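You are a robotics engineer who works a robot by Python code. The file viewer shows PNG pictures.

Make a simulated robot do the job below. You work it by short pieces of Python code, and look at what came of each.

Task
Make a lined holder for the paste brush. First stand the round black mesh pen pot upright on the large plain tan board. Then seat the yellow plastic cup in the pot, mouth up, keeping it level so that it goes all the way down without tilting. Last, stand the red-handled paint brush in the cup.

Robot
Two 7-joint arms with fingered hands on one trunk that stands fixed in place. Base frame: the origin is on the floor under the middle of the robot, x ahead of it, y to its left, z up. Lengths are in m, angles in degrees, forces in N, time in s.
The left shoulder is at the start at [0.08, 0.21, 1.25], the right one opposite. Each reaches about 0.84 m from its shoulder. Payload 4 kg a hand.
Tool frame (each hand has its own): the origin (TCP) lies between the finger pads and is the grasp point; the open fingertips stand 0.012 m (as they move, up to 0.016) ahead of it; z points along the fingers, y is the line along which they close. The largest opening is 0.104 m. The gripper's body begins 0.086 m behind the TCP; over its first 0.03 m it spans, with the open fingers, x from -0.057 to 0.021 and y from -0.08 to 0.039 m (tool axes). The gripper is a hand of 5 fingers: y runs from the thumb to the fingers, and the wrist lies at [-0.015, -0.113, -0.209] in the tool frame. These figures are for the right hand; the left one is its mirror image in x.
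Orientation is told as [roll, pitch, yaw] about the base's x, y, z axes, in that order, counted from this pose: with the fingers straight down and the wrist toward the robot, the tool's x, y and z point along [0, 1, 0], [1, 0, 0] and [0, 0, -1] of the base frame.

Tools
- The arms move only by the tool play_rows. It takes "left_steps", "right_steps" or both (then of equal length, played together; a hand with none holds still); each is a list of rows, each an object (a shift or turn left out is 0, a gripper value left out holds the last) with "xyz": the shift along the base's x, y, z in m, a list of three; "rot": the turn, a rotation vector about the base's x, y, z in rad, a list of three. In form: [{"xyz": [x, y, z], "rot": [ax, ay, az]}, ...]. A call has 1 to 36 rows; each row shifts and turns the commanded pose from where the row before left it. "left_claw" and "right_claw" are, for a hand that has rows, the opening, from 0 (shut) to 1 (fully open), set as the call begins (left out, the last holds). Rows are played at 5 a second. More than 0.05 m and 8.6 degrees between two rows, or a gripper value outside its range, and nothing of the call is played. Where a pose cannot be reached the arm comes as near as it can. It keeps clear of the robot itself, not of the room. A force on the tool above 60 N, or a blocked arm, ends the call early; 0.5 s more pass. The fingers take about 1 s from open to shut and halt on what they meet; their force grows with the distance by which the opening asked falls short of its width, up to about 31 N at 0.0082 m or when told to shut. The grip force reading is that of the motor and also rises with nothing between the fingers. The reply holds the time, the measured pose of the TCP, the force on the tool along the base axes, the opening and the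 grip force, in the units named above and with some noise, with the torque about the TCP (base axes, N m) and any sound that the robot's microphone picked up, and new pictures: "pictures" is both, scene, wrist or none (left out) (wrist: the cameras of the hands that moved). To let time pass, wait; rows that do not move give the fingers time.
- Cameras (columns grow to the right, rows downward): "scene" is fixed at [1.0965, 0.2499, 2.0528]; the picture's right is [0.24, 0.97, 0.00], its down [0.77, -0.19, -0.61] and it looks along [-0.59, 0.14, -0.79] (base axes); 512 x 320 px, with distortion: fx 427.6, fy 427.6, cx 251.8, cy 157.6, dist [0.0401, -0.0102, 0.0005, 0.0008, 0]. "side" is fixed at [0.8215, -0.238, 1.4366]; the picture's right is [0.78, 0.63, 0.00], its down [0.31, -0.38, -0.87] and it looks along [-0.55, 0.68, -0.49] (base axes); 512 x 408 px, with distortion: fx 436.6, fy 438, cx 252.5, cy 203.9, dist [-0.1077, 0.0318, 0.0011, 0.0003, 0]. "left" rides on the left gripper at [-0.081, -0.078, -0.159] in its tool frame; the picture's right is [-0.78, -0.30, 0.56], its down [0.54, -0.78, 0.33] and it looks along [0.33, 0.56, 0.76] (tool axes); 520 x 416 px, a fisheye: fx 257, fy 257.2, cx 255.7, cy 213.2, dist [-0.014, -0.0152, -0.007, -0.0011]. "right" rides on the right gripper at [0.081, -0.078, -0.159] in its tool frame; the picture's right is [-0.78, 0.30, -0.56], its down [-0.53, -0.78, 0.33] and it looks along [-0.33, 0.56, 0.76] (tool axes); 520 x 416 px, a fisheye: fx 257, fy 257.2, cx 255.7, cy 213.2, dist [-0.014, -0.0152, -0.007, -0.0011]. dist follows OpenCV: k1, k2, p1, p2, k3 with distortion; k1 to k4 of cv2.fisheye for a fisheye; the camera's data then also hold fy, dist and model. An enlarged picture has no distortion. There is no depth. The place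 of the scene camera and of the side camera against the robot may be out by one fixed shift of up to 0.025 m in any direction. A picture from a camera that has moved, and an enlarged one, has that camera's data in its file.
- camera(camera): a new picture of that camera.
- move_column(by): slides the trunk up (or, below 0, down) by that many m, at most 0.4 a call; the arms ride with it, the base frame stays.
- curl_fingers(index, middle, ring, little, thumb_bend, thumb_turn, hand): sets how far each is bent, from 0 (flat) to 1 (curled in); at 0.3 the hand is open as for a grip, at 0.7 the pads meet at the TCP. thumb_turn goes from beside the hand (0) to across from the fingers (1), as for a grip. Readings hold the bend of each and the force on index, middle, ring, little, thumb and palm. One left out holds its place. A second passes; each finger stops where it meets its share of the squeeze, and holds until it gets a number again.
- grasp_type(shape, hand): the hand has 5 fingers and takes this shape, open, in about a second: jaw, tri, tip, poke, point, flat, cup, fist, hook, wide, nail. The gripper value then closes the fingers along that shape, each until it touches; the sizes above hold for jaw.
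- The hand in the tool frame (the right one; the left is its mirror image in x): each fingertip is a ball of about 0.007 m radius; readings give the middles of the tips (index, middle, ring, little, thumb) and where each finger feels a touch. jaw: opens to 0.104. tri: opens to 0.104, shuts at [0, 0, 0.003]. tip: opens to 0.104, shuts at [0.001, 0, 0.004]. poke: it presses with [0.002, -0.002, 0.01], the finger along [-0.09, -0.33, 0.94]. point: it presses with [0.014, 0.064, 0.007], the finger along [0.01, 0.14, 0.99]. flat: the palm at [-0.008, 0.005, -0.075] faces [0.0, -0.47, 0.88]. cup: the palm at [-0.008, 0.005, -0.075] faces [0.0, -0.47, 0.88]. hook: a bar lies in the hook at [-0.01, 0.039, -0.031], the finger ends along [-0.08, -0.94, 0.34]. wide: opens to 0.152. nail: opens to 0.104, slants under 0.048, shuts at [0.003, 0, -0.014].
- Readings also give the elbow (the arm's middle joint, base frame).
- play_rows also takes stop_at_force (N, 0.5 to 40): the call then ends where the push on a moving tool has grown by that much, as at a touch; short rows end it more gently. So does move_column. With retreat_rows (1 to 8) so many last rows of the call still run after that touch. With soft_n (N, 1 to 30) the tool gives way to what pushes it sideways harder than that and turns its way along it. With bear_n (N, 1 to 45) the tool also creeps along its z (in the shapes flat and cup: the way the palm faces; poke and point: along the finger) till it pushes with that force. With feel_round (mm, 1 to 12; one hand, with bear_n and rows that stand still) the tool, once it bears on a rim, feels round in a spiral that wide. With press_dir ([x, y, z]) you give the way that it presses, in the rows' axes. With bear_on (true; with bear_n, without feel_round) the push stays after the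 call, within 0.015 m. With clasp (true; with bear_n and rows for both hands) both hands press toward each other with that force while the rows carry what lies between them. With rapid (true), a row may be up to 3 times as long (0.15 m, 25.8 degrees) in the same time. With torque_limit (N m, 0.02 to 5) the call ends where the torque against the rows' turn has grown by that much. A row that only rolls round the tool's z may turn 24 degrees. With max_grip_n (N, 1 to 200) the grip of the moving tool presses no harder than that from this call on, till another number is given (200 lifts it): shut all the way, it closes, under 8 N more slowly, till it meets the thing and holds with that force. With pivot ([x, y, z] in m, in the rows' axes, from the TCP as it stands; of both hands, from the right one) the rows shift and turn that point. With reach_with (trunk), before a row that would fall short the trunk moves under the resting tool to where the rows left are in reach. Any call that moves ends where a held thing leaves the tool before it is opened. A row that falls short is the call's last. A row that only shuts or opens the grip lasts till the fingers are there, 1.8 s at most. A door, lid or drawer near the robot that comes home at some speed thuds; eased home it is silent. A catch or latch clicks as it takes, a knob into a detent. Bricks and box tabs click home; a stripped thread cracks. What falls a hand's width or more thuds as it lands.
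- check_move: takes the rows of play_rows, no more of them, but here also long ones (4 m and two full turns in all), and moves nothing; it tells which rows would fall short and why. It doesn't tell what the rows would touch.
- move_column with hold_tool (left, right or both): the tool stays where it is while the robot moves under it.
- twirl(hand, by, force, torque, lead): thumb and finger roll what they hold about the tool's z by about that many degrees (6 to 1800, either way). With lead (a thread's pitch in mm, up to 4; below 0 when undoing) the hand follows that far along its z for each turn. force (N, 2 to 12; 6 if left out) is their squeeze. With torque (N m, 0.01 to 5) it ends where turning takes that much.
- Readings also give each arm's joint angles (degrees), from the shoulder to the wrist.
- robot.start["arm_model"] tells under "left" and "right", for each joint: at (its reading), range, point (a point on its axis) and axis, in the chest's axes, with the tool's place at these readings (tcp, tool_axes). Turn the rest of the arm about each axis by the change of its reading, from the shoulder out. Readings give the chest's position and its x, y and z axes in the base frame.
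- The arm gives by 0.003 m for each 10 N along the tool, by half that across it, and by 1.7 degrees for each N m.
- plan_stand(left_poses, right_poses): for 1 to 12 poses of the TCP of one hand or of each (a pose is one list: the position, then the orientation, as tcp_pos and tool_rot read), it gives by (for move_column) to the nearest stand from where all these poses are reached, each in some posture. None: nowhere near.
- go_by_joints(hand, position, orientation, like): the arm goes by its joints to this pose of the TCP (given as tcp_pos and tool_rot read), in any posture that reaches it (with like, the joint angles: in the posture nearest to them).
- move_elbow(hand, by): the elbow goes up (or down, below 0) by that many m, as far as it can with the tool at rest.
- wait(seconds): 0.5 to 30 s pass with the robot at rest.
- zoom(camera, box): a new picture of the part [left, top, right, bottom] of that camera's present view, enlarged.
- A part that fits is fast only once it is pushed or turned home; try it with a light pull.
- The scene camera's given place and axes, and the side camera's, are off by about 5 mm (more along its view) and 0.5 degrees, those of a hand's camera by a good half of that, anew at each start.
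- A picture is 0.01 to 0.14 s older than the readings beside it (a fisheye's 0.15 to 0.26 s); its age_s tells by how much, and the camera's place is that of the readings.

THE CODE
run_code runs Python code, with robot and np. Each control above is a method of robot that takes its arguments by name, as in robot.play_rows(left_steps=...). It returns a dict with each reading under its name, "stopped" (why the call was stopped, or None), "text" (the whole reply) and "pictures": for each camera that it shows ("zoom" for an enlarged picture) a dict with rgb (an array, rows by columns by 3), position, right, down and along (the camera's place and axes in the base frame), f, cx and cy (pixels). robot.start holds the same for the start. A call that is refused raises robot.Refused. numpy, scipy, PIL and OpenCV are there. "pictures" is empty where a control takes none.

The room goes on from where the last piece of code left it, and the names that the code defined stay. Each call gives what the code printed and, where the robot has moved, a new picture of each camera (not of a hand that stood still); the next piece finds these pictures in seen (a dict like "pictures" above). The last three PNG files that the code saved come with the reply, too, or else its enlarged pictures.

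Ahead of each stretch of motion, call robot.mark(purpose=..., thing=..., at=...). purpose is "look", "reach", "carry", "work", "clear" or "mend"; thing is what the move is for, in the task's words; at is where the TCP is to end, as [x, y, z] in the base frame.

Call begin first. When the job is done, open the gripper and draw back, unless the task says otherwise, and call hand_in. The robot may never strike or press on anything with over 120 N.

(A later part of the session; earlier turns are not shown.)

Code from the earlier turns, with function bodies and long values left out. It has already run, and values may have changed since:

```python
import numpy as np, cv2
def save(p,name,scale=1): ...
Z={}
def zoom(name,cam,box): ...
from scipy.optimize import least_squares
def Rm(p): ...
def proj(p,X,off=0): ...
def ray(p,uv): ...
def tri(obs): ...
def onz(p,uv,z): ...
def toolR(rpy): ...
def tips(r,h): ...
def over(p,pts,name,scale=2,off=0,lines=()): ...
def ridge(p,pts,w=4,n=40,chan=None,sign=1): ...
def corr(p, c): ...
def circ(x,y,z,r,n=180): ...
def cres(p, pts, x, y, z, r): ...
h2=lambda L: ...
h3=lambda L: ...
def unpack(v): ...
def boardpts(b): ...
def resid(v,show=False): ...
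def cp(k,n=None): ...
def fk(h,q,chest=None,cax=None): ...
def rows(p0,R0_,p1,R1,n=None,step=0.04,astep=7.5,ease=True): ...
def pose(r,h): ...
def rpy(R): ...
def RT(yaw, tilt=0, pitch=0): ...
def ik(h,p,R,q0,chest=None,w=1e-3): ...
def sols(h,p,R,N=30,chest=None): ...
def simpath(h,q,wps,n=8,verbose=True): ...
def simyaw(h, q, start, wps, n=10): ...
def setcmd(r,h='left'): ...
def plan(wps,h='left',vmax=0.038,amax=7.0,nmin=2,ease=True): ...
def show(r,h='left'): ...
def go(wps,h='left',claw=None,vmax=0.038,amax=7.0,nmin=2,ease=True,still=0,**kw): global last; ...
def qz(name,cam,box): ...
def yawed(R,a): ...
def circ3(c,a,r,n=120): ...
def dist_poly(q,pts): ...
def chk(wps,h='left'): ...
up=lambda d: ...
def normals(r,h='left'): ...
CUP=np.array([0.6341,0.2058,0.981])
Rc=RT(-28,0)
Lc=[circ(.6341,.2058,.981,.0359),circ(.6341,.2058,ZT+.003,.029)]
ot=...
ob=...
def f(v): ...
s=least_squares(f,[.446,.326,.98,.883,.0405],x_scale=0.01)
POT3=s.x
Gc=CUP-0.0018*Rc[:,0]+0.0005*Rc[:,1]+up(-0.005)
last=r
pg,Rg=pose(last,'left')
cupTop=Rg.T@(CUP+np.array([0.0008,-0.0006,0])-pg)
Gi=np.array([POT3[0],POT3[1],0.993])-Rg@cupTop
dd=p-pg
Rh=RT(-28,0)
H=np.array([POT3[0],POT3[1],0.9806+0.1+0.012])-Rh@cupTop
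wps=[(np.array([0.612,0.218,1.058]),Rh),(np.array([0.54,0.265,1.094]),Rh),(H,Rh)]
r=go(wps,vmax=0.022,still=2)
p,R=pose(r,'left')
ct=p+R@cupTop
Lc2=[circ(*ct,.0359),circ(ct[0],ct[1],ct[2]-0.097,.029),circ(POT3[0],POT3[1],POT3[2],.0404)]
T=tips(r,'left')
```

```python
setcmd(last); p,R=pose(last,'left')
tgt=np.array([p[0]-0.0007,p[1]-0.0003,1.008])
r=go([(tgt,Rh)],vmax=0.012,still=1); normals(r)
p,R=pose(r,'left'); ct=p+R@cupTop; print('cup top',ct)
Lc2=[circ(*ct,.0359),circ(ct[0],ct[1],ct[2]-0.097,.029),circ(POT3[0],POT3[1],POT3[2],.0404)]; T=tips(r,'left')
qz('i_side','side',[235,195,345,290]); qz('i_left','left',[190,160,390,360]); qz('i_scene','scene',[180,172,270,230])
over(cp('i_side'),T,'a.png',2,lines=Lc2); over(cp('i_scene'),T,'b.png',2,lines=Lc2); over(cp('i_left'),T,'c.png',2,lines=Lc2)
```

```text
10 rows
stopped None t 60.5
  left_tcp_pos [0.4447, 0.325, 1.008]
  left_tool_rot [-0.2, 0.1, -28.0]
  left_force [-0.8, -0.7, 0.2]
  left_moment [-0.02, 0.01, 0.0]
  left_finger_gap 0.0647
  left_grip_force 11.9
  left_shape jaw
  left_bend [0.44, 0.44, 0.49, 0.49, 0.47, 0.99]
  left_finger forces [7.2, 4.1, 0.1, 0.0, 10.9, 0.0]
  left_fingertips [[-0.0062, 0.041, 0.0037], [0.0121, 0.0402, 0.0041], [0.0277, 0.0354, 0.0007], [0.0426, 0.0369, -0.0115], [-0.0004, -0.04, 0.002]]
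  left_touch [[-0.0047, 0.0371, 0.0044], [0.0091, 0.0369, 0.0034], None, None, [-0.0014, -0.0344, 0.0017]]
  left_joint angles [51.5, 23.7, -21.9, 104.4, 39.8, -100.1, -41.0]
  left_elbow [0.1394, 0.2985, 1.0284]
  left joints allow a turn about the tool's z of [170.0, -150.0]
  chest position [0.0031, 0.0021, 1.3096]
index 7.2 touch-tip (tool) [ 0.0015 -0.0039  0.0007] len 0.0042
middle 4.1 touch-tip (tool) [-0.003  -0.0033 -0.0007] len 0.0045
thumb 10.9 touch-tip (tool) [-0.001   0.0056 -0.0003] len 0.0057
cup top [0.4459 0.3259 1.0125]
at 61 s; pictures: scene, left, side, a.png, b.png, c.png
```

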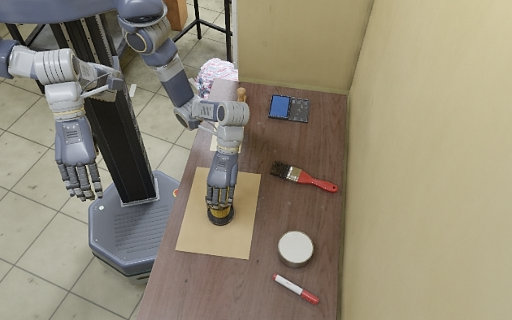

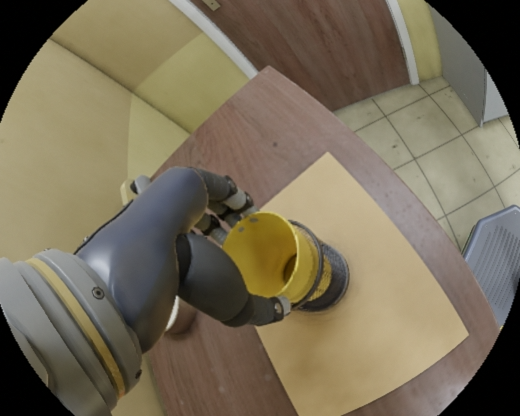

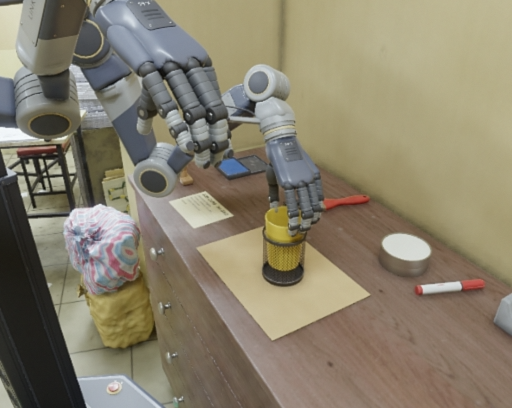

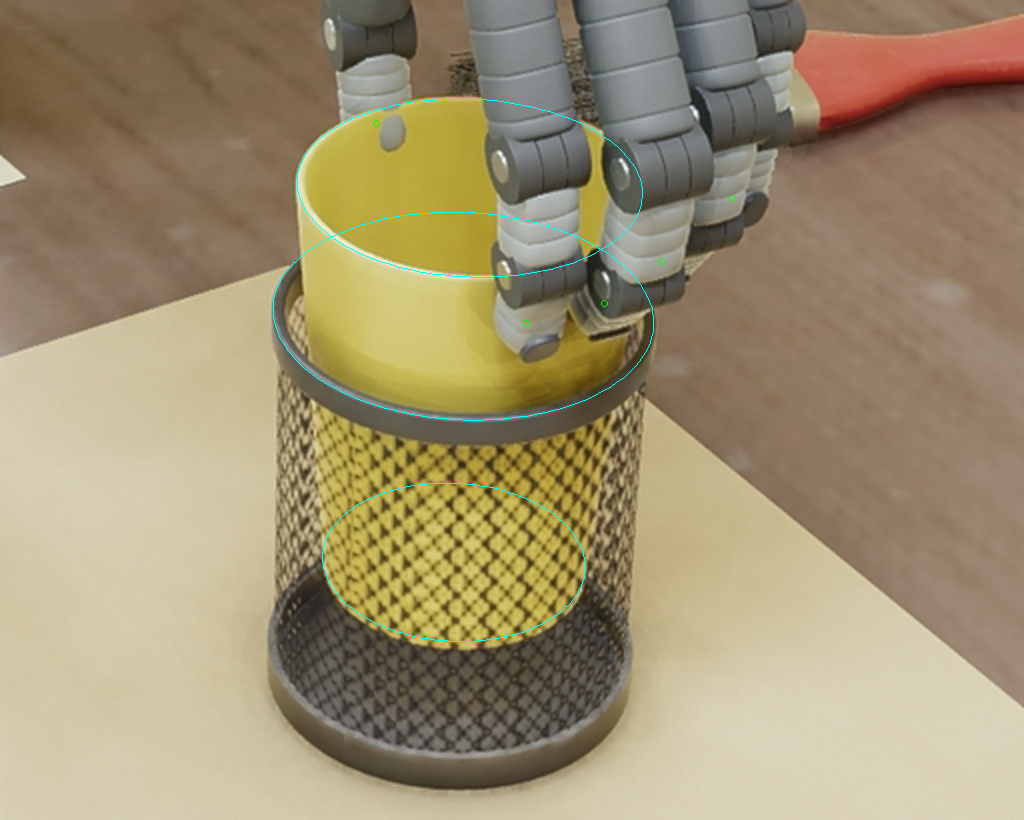

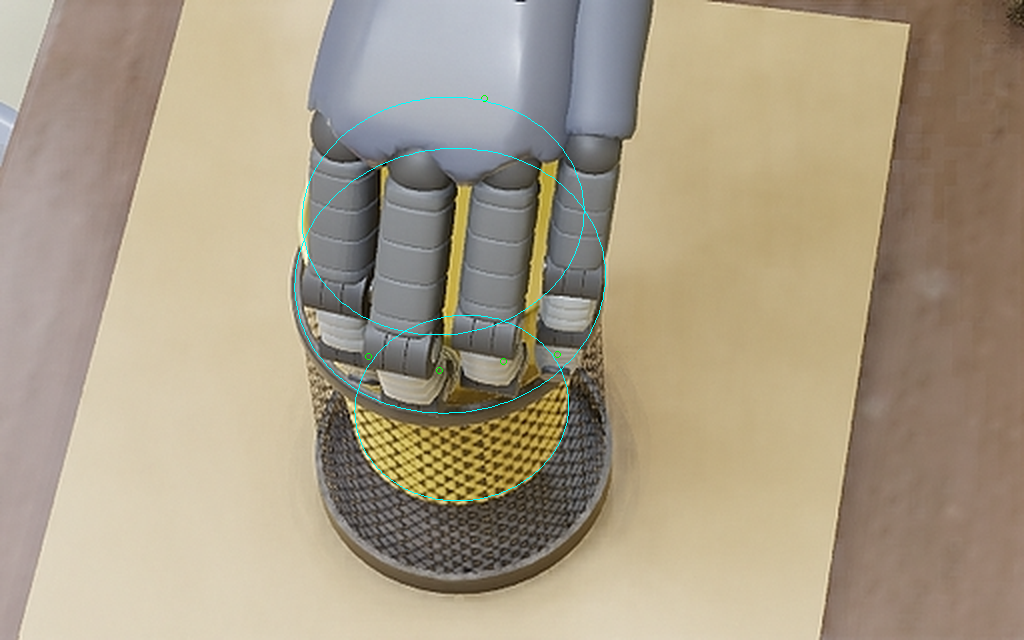

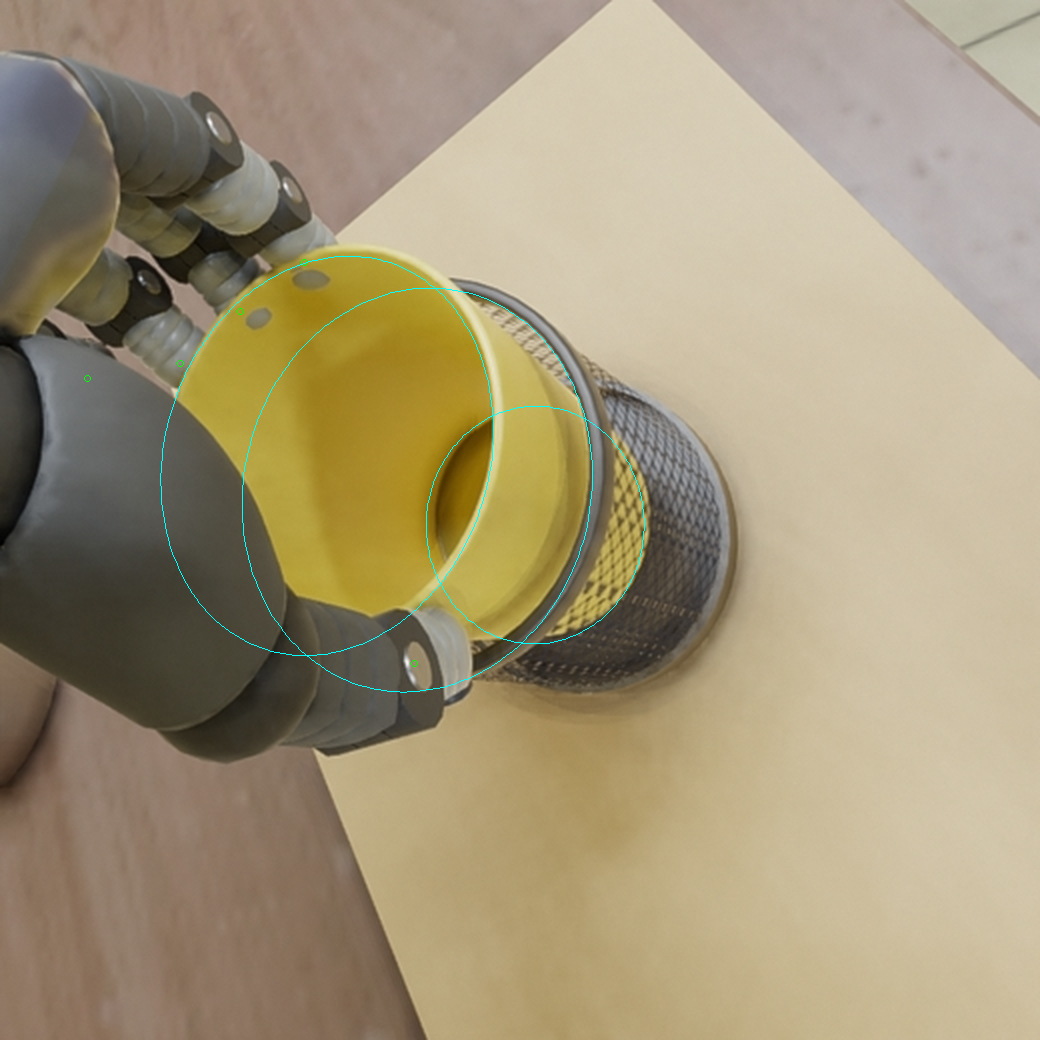

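```python
setcmd(last); p,R=pose(last,'left')
rw=[{'xyz':[-0.0001,0,-0.004]}]*3+[{'xyz':[0,0,-0.0015]}]*5+[{'xyz':[0,0,0.001]}]
r=robot.play_rows(left_steps=rw,stop_at_force=1.5,retreat_rows=1); last=r; show(r); normals(r); setcmd(r)
p,R=pose(r,'left'); ct=p+R@cupTop; print('cup top',ct)
Lc2=[circ(*ct,.0359),circ(ct[0],ct[1],ct[2]-0.097,.029),circ(POT3[0],POT3[1],POT3[2],.0404)]; T=tips(r,'left')
qz('j_side','side',[235,200,345,290]); qz('j_left','left',[190,160,390,360])
over(cp('j_side'),T,'a.png',2,lines=Lc2); save(Z['j_left'],'c.png',2)
```

```text
stopped None t 63.1
  left_tcp_pos [0.4444, 0.3261, 0.9929]
  left_tool_rot [-0.2, 0.1, -28.0]
  left_force [0.9, 0.0, -1.3]
  left_moment [-0.01, -0.01, -0.02]
  left_finger_gap 0.0647
  left_grip_force 12.1
  left_shape jaw
  left_bend [0.44, 0.44, 0.49, 0.49, 0.47, 0.99]
  left_finger forces [7.2, 4.1, 0.1, 0.0, 11.0, 0.0]
  left_fingertips [[-0.0062, 0.041, 0.0037], [0.0121, 0.0402, 0.0041], [0.0277, 0.0354, 0.0007], [0.0426, 0.0369, -0.0115], [0.0002, -0.0387, 0.0028]]
  left_touch [[-0.0056, 0.0373, 0.0027], [0.0094, 0.0371, 0.0043], None, None, [-0.0016, -0.034, 0.0017]]
  left_joint angles [51.9, 21.4, -22.0, 103.5, 38.8, -98.0, -43.2]
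  left_elbow [0.1303, 0.2859, 1.0197]
  left joints allow a turn about the tool's z of [170.0, -110.0]
  chest position [0.0032, 0.0021, 1.3096]
  * a touch in row 8; it went on from row 9 
index 7.2 touch-tip (tool) [ 0.0006 -0.0037 -0.001 ] len 0.0039
middle 4.1 touch-tip (tool) [-0.0027 -0.0031  0.0002] len 0.0041
thumb 11.0 touch-tip (tool) [-0.0018  0.0047 -0.0011] len 0.0052
cup top [0.4456 0.327  0.9974]
at 63 s; pictures: scene, left, side, a.png, c.png
```

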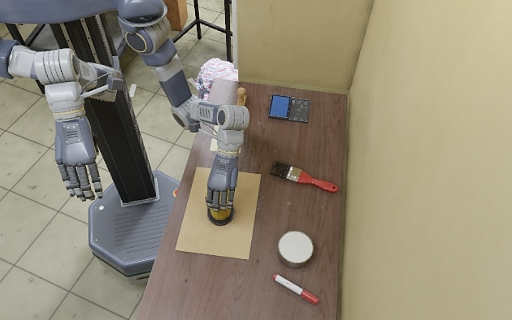

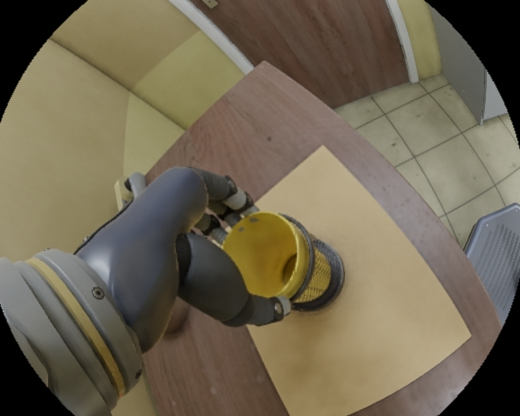

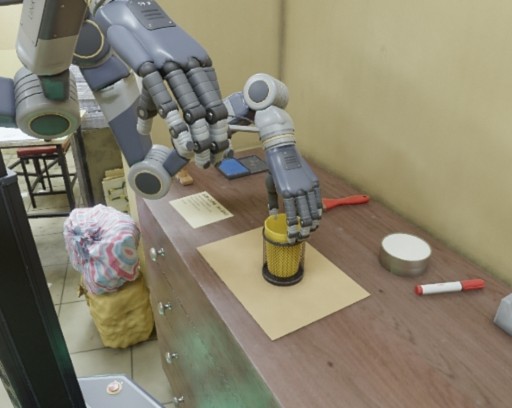

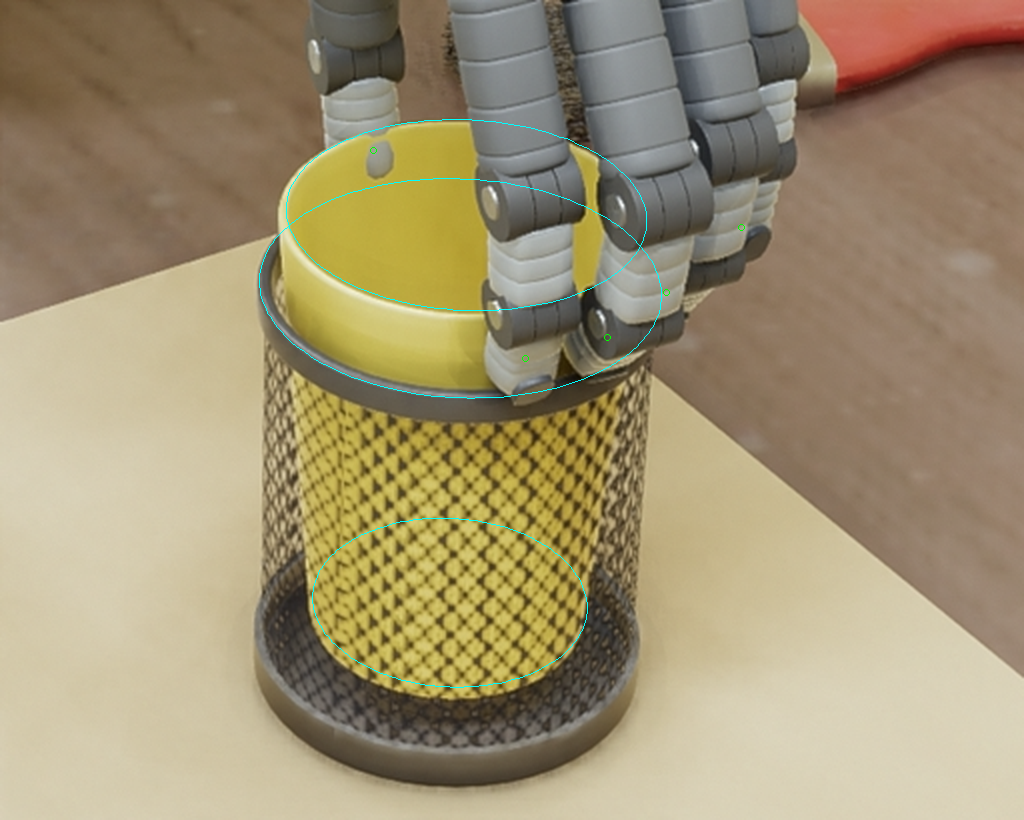

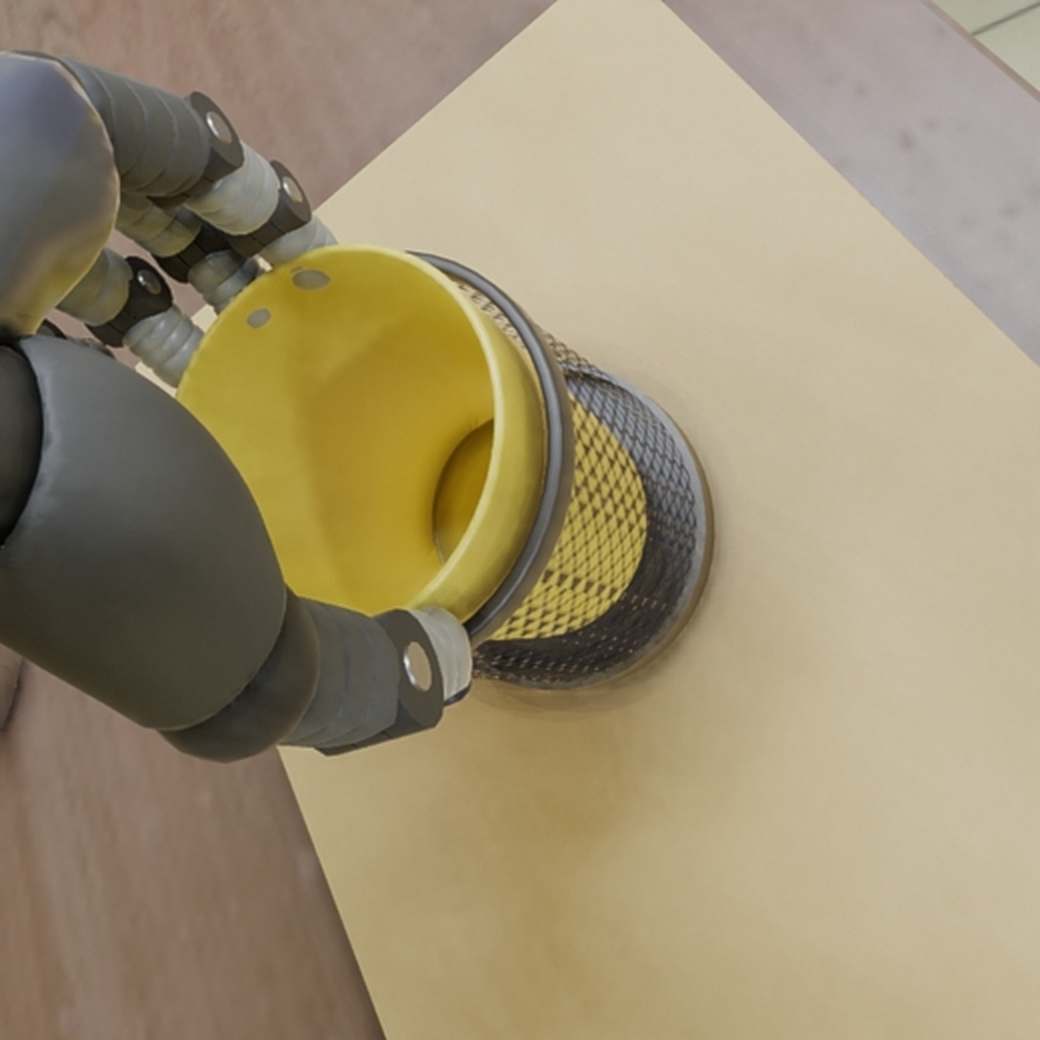

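```python
p,R=pose(last,'left')
robot.mark(purpose='clear',thing='yellow plastic cup',at=(p+up(0.04)).tolist())
r=robot.play_rows(left_steps=[{'xyz':[0,0,0]}]*3,left_claw=0.92); last=r; show(r); setcmd(r)
Lc2=[circ(POT3[0],POT3[1],0.9865,.0359),circ(POT3[0],POT3[1],0.9865-0.097,.029),circ(POT3[0],POT3[1],POT3[2],.0404)]
qz('k_side','side',[235,200,345,290]); qz('k_left','left',[190,160,390,360])
over(cp('k_side'),[],'a.png',2,lines=Lc2); save(Z['k_side'],'b.png',2); save(Z['k_left'],'c.png',2)
```

```text
stopped None t 64.7
  left_tcp_pos [0.4443, 0.3263, 0.9931]
  left_tool_rot [-0.2, 0.1, -28.0]
  left_force [-0.7, 0.5, -1.0]
  left_mean force [-0.02, -0.15, -0.2]
  left_moment [0.03, -0.01, -0.02]
  left_finger_gap 0.0962
  left_grip_force 0.0
  left_shape jaw
  left_bend [0.33, 0.34, 0.33, 0.36, 0.33, 0.97]
  left_finger forces [0.0, 0.0, 0.1, 0.1, 0.1, 0.0]
  left_fingertips [[-0.006, 0.0555, 0.0045], [0.0114, 0.0549, 0.0045], [0.0279, 0.0549, 0.0007], [0.0432, 0.0519, -0.0168], [-0.0001, -0.0561, 0.0031]]
  left_joint angles [51.9, 21.4, -22.0, 103.5, 38.9, -98.1, -43.3]
  left_elbow [0.1303, 0.2859, 1.0197]
  left joints allow a turn about the tool's z of [170.0, -110.0]
  chest position [0.003, 0.002, 1.3096]
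at 65 s; pictures: scene, left, side, a.png, b.png, c.png
```

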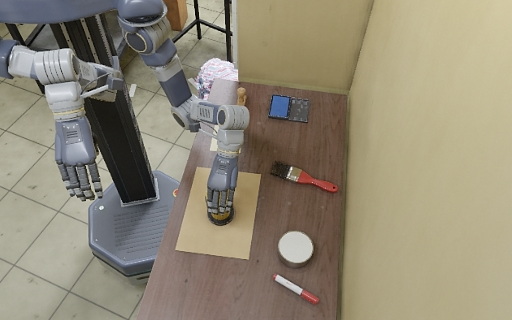

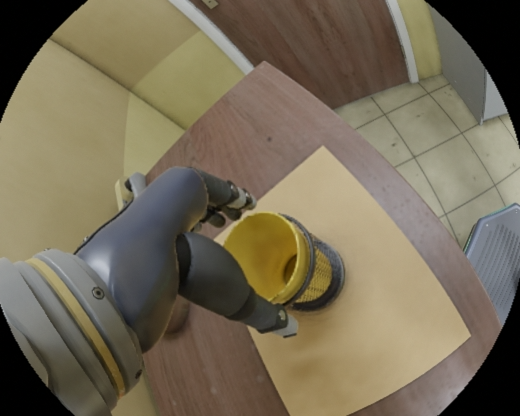

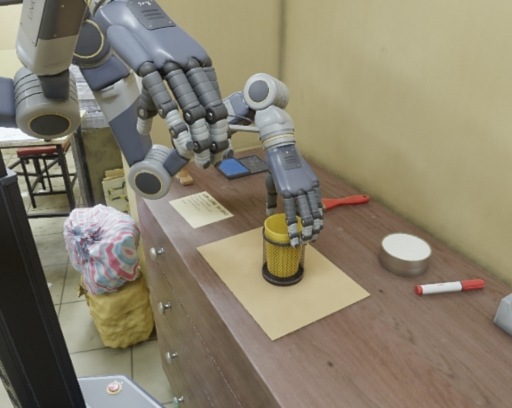

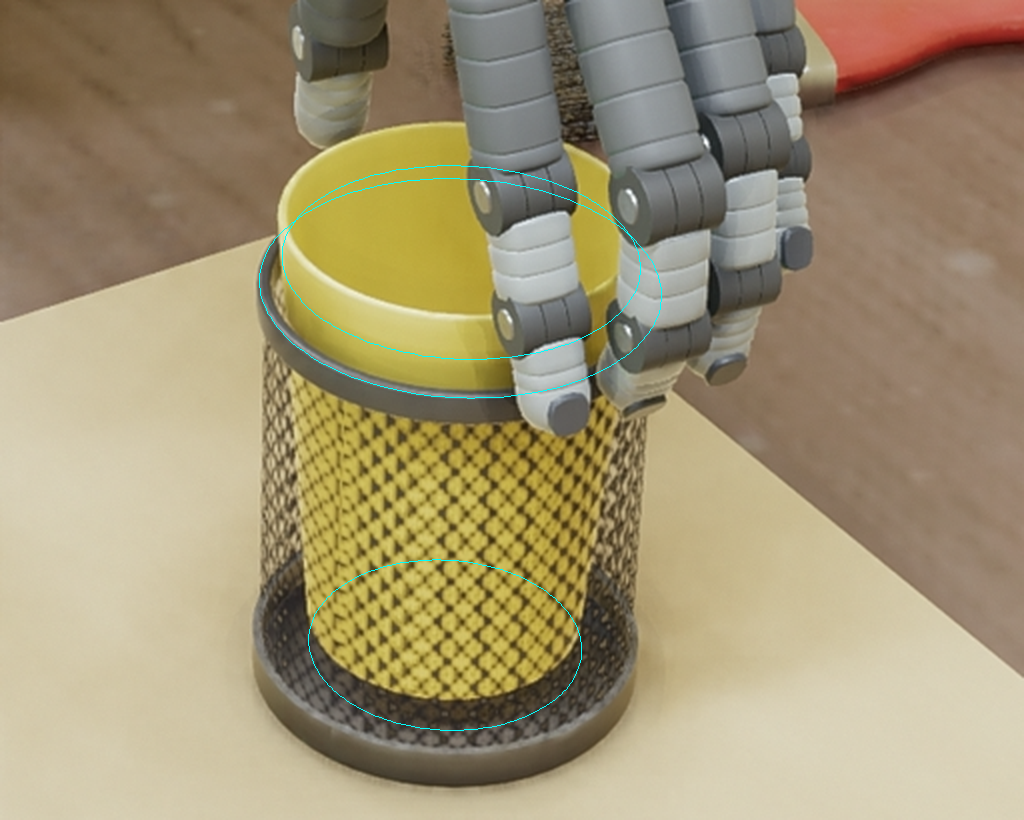

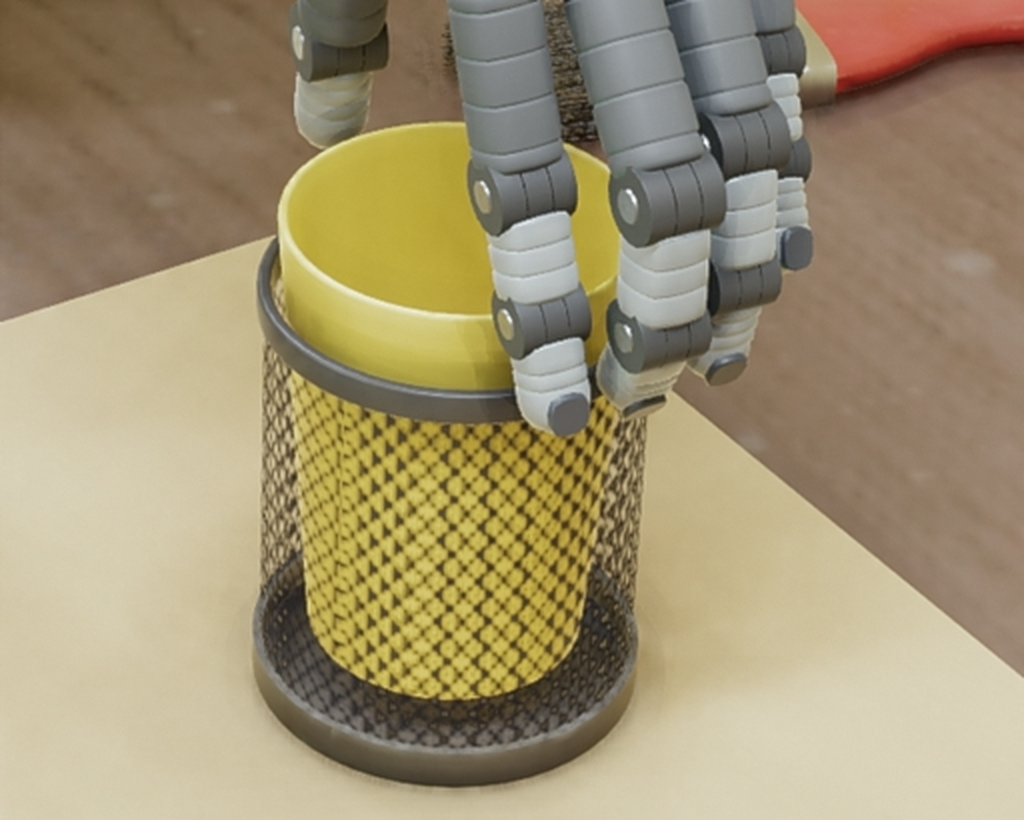

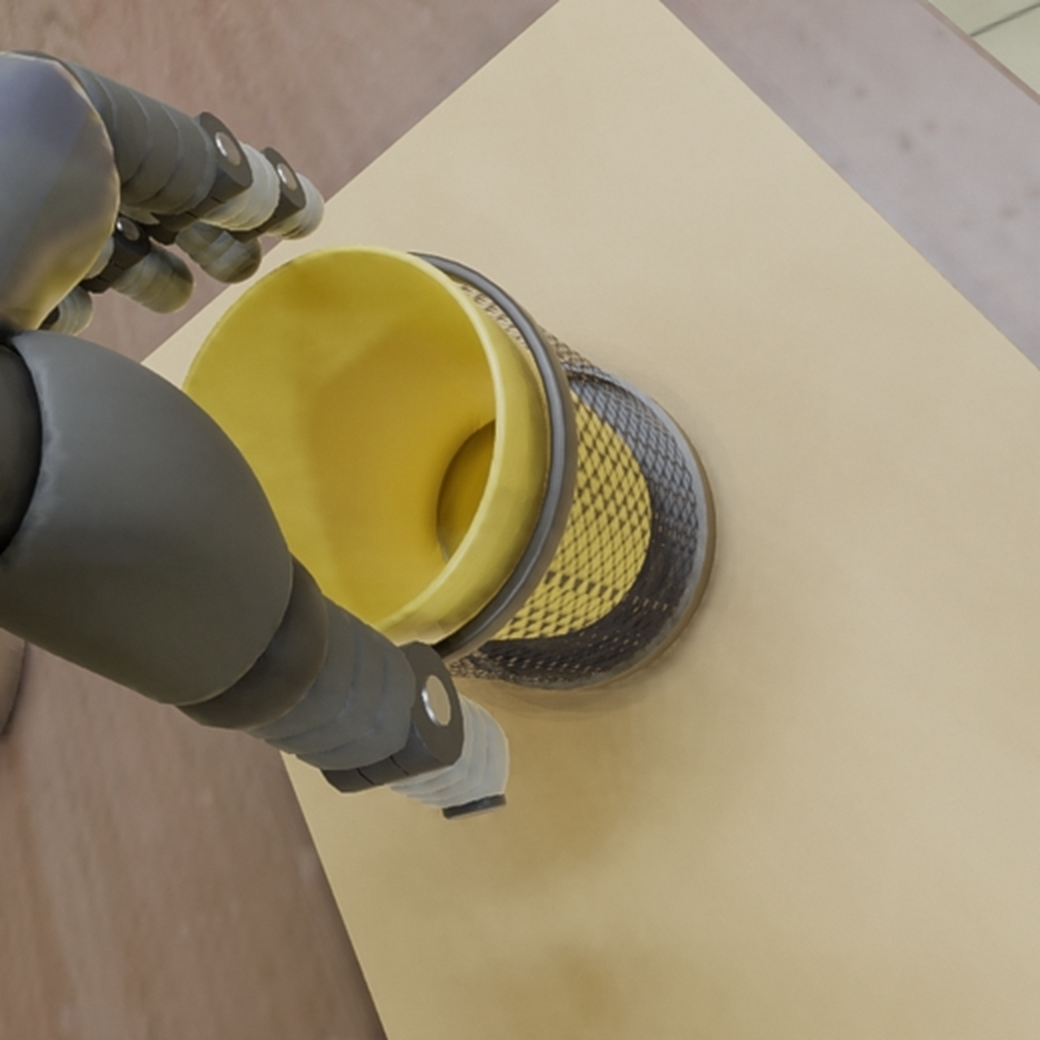

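```python
# floor of the empty pot: far inner foot of the band in the earlier side and scene pictures
fl={'pot3_side':h2([(330,548),(400,508),(490,493),(570,503),(650,545)]),'pot3_scene':h3([(560,490),(620,458),(690,448),(770,458)])}
for rr in (0.0365,0.0373,0.038):
    s=least_squares(lambda v:np.concatenate([cres(cp(k),p,POT3[0],POT3[1],v[0],rr) for k,p in fl.items()]),[0.886],x_scale=.01); print('floor',rr,s.x,s.fun.round(1))
rk=h2([(281,212),(298,172),(340,141),(400,125),(450,122),(590,158),(300,262),(350,294),(420,312),(480,315)])
s=least_squares(lambda v:cres(cp('k_side'),rk,v[0],v[1],v[2],0.0359),[.445,.326,.996],x_scale=.01); print('cup rim, side only',s.x,s.fun.round(1))
s=least_squares(lambda v:cres(cp('k_side'),rk,POT3[0],POT3[1],v[0],0.0359),[.996],x_scale=.01); print('cup rim on the pot axis',s.x,s.fun.round(1))
qz('l_side','side',[255,255,315,300]); qz('l_scene','scene',[195,195,247,232]); qz('l_left','left',[260,205,350,310])
save(Z['l_side'],'a.png',2); save(Z['l_scene'],'b.png',2); save(Z['l_left'],'c.png',2)
```

```text
floor 0.0365 [0.8868] [ 5.   1.6 -1.5 -3.3 -2.7  1.2  0.1  0.8  0.9]
floor 0.0373 [0.886] [ 5.3  1.2 -2.1 -3.7 -2.6  1.9  0.6  1.3  1.5]
floor 0.038 [0.8852] [ 5.4  0.8 -2.6 -4.1 -2.5  2.4  1.1  1.7  2. ]
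cup rim, side only [0.4476 0.3216 0.9999] [ 1.3  0.6 -1.  -0.8 -0.5  0.7 -0.8 -0.8 -0.1  0.3]
cup rim on the pot axis [0.9967] [-1.  -1.2 -2.1 -1.4 -0.9  1.  -2.5 -1.8 -0.6  0.1]
at 65 s; pictures: a.png, b.png, c.png
```

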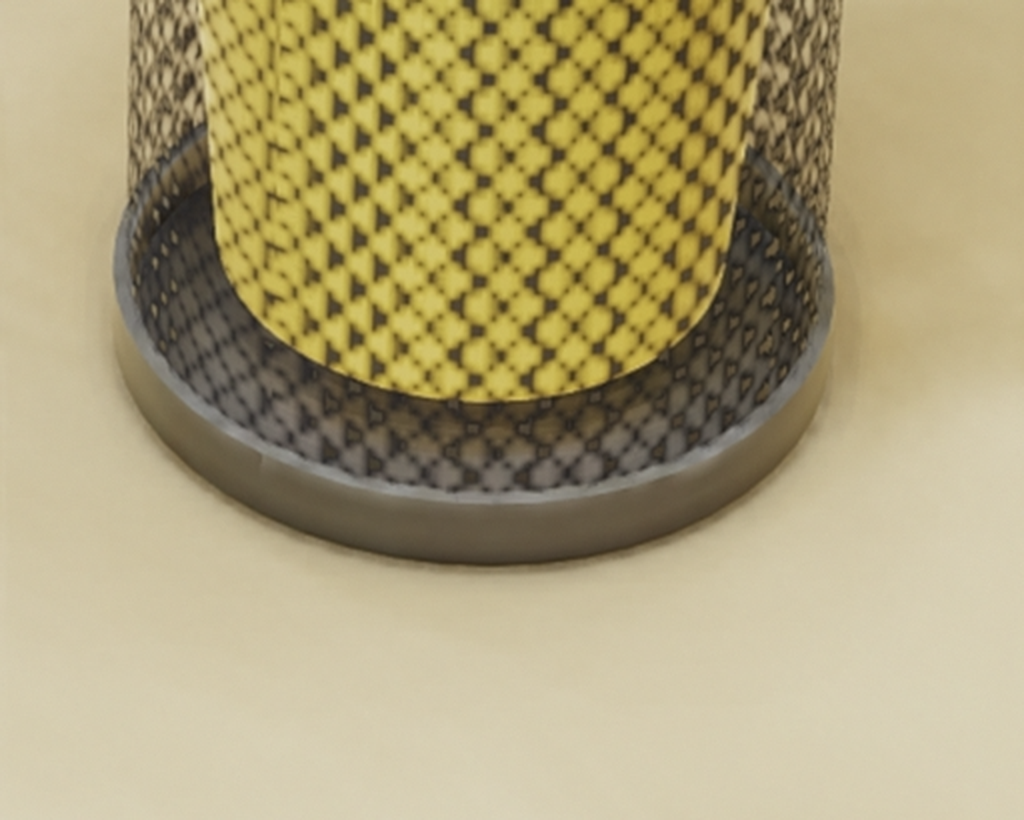

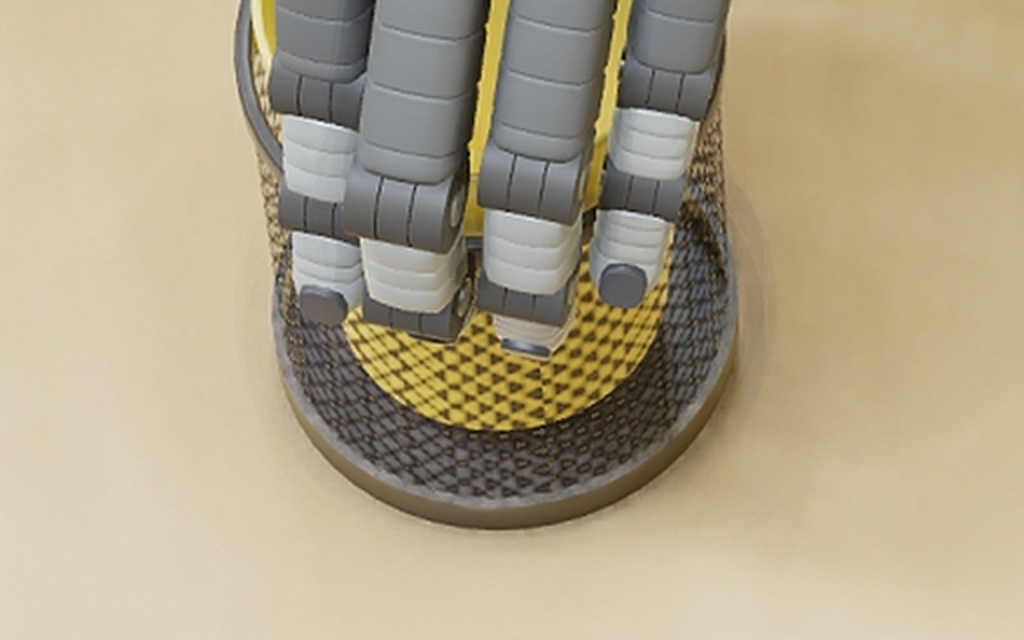

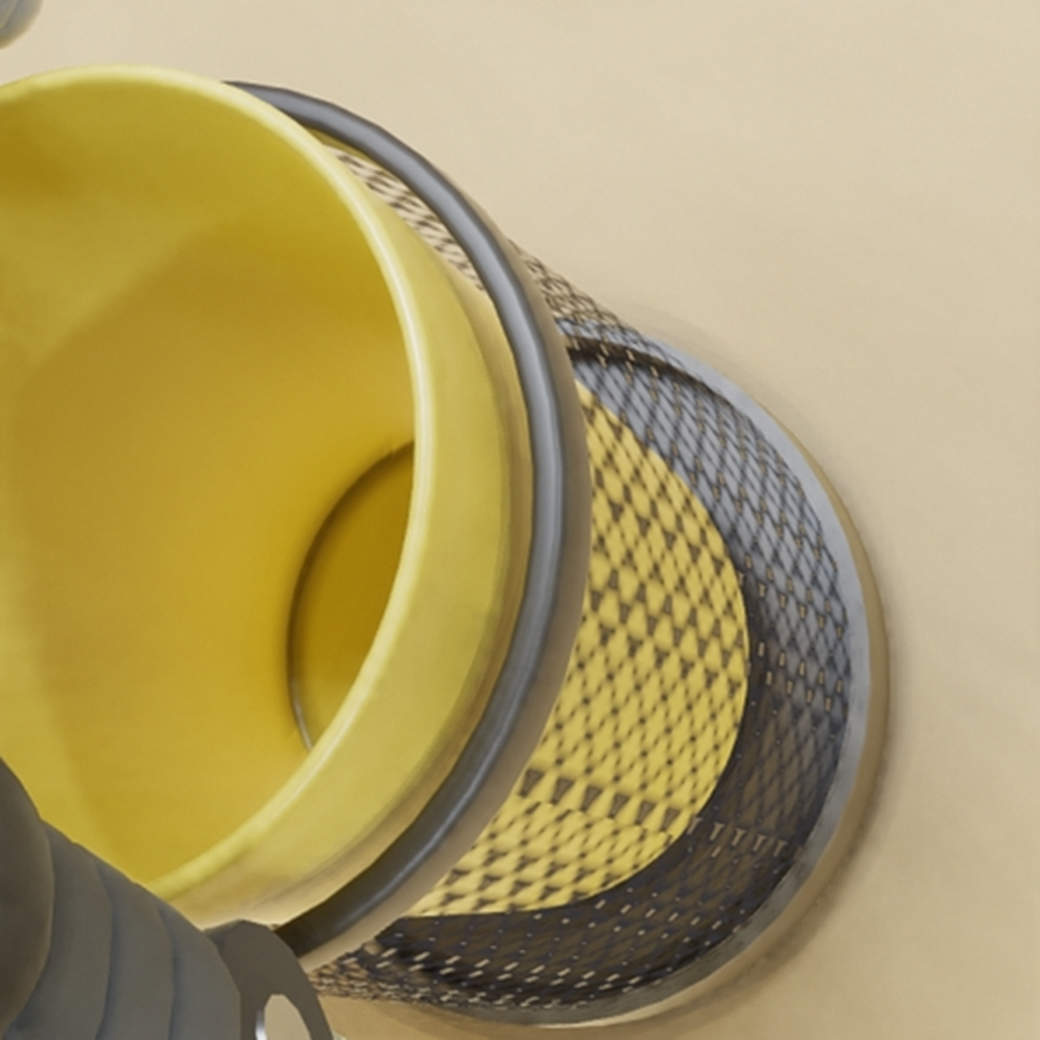

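```python
p,R=pose(last,'left'); setcmd(last)
Pz=np.array([0.4452,0.3259,0])-0.002*Rh[:,0]
robot.mark(purpose='work',thing='yellow plastic cup',at=[Pz[0],Pz[1],0.997])
r=go([(Pz+up(1.014),Rh)],vmax=0.012,nmin=2,ease=False)
r=robot.play_rows(left_steps=[{'xyz':[0,0,0]}]*3,left_claw=0.555); last=r; show(r)
p,R=pose(r,'left'); T=tips(r,'left'); print('radial',np.linalg.norm(T[:,:2]-[0.4452,0.3259],axis=1),T[:,2])
qz('m_side','side',[235,185,345,275]); qz('m_left','left',[190,160,390,360])
over(cp('m_side'),T,'a.png',2,lines=[circ(.4452,.3259,.9967,.0359)]); save(Z['m_left'],'c.png',2)
```

```text
2 rows
stopped None t 65.5
  left_tcp_pos [0.4436, 0.3236, 1.0131]
  left_tool_rot [-0.2, 0.1, -28.0]
  left_force [-0.9, -0.1, 0.0]
  left_moment [0.01, -0.01, 0.0]
  left_finger_gap 0.0962
  left_grip_force 0.1
  left_shape jaw
  left_bend [0.33, 0.34, 0.33, 0.36, 0.33, 0.97]
  left_finger forces [0.0, 0.0, 0.0, 0.0, 0.0, 0.1]
  left_fingertips [[-0.006, 0.0555, 0.0045], [0.0114, 0.0549, 0.0045], [0.0279, 0.0549, 0.0007], [0.0432, 0.0519, -0.0168], [-0.0001, -0.0561, 0.0031]]
  left_joint angles [51.1, 23.9, -21.6, 105.1, 39.8, -100.9, -40.4]
  left_elbow [0.1438, 0.295, 1.0272]
  left joints allow a turn about the tool's z of [170.0, -100.0]
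  chest position [0.0031, 0.002, 1.3096]
stopped None t 67.1
  left_tcp_pos [0.4441, 0.3234, 1.0135]
  left_tool_rot [0.3, 0.2, -27.9]
  left_force [0.4, 0.3, 0.0]
  left_mean force [-0.15, -0.1, -0.35]
  left_moment [0.03, -0.01, -0.01]
  left_finger_gap 0.058
  left_grip_force 0.0
  left_shape jaw
  left_bend [0.48, 0.48, 0.48, 0.48, 0.48, 1.0]
  left_finger forces [0.0, 0.0, 0.0, 0.0, 0.0, 0.1]
  left_fingertips [[-0.0064, 0.0355, 0.0044], [0.0109, 0.0362, 0.0042], [0.0281, 0.0367, 0.0005], [0.0439, 0.0375, -0.0119], [0.0008, -0.0374, 0.0036]]
  left_joint angles [51.0, 23.9, -21.7, 105.3, 39.5, -100.8, -40.3]
  left_elbow [0.1438, 0.295, 1.0272]
  left joints allow a turn about the tool's z of [170.0, -100.0]
  chest position [0.0031, 0.002, 1.3096]
radial [0.0368 0.0373 0.0448 0.0558 0.0373] [1.0089 1.0092 1.013  1.0255 1.01  ]
at 67 s; pictures: scene, left, side, a.png, c.png
```

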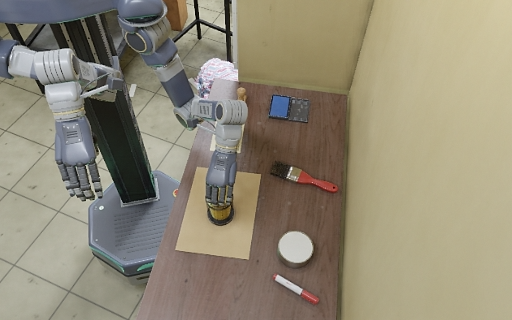

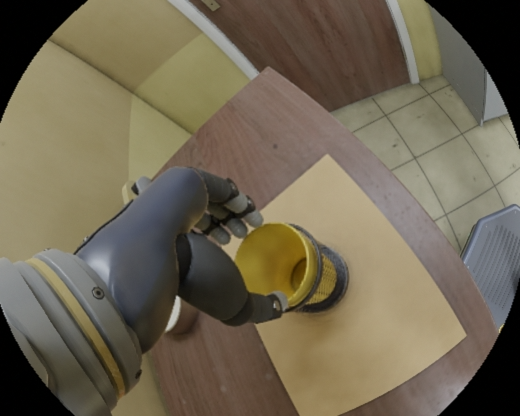

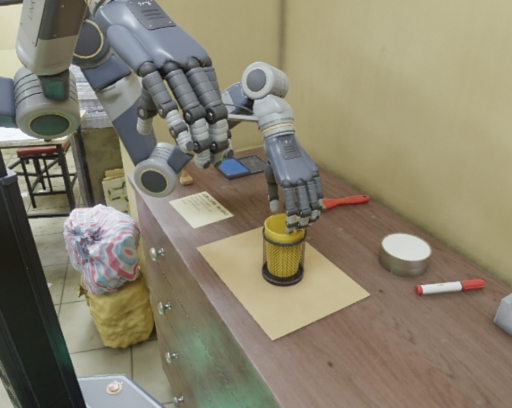

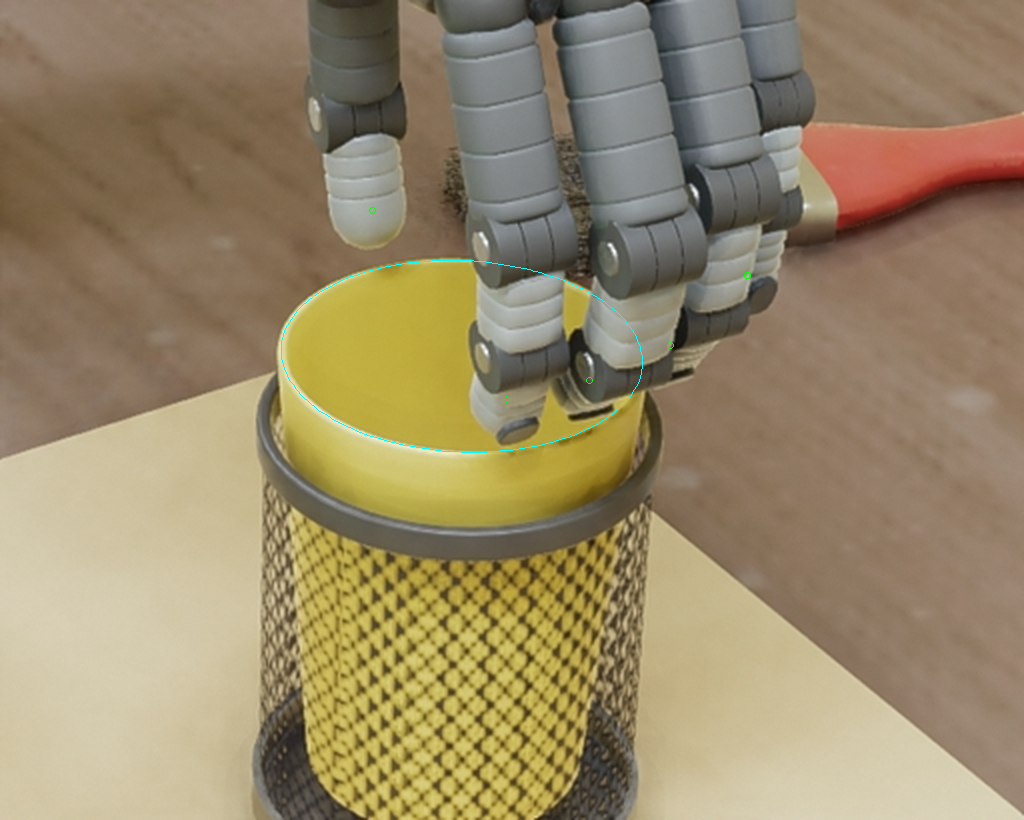

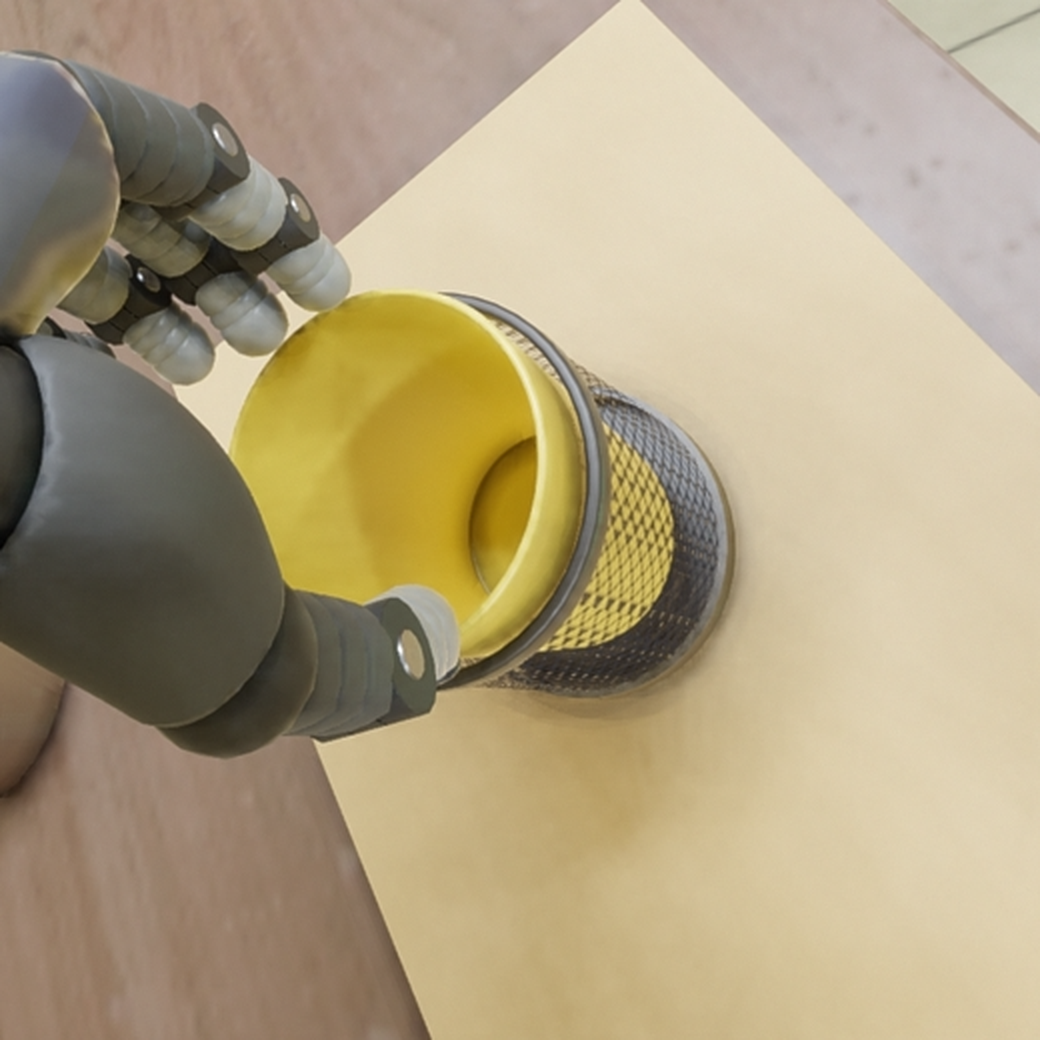

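```python
rw=[{'xyz':[0,0,-0.002]}]*10
r=robot.play_rows(left_steps=rw,left_claw=0.522,stop_at_force=6); last=r; show(r); normals(r); setcmd(r)
T=tips(r,'left'); print('radial',np.linalg.norm(T[:,:2]-[0.4452,0.3259],axis=1),T[:,2])
qz('n_side','side',[235,200,345,290]); qz('n_left','left',[190,160,390,360])
over(cp('n_side'),T,'a.png',2,lines=[circ(.4452,.3259,.9967,.0359),circ(.4452,.3259,.9865,.0359),circ(POT3[0],POT3[1],POT3[2],.0404)]); save(Z['n_left'],'c.png',2)
```

```text
stopped stopped in row 7 (left hand): the force on the tool changed by as much as was asked; the commanded pose now lies on the row's line, as far along as the tool got t 69.0
  left_tcp_pos [0.4439, 0.3232, 1.0065]
  left_tool_rot [0.4, 0.0, -28.0]
  left_force [0.2, -0.4, 1.4]
  left_moment [-0.01, -0.01, 0.0]
  left_finger_gap 0.0544
  left_grip_force 0.0
  left_shape jaw
  left_bend [0.49, 0.49, 0.49, 0.5, 0.49, 1.0]
  left_finger forces [0.0, 0.6, 0.1, 0.0, 0.8, 0.1]
  left_fingertips [[-0.0063, 0.0338, 0.0038], [0.0109, 0.0344, 0.0036], [0.0274, 0.0356, -0.0007], [0.0434, 0.0357, -0.0116], [-0.0001, -0.0349, 0.0029]]
  left_touch [None, [0.0115, 0.0332, 0.0117], None, None, [0.0002, -0.0351, 0.0111]]
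  left_joint angles [51.2, 22.7, -21.7, 105.1, 39.0, -99.7, -41.5]
  left_elbow [0.1365, 0.2945, 1.025]
  left joints allow a turn about the tool's z of [170.0, -110.0]
  chest position [0.0029, 0.0019, 1.3095]
  * stopped in row 7 (left hand) the force on the tool changed by as much as was asked; the commanded pose now lies on the row's line, as far along as the tool got
middle 0.6 touch-tip (tool) [ 0.0006 -0.0012  0.0081] len 0.0082
thumb 0.8 touch-tip (tool) [ 0.0003 -0.0002  0.0082] len 0.0082
radial [0.0352 0.0354 0.0433 0.0539 0.0349] [1.0027 1.003  1.0074 1.0184 1.0036]
at 69 s; pictures: scene, left, side, a.png, c.png
```

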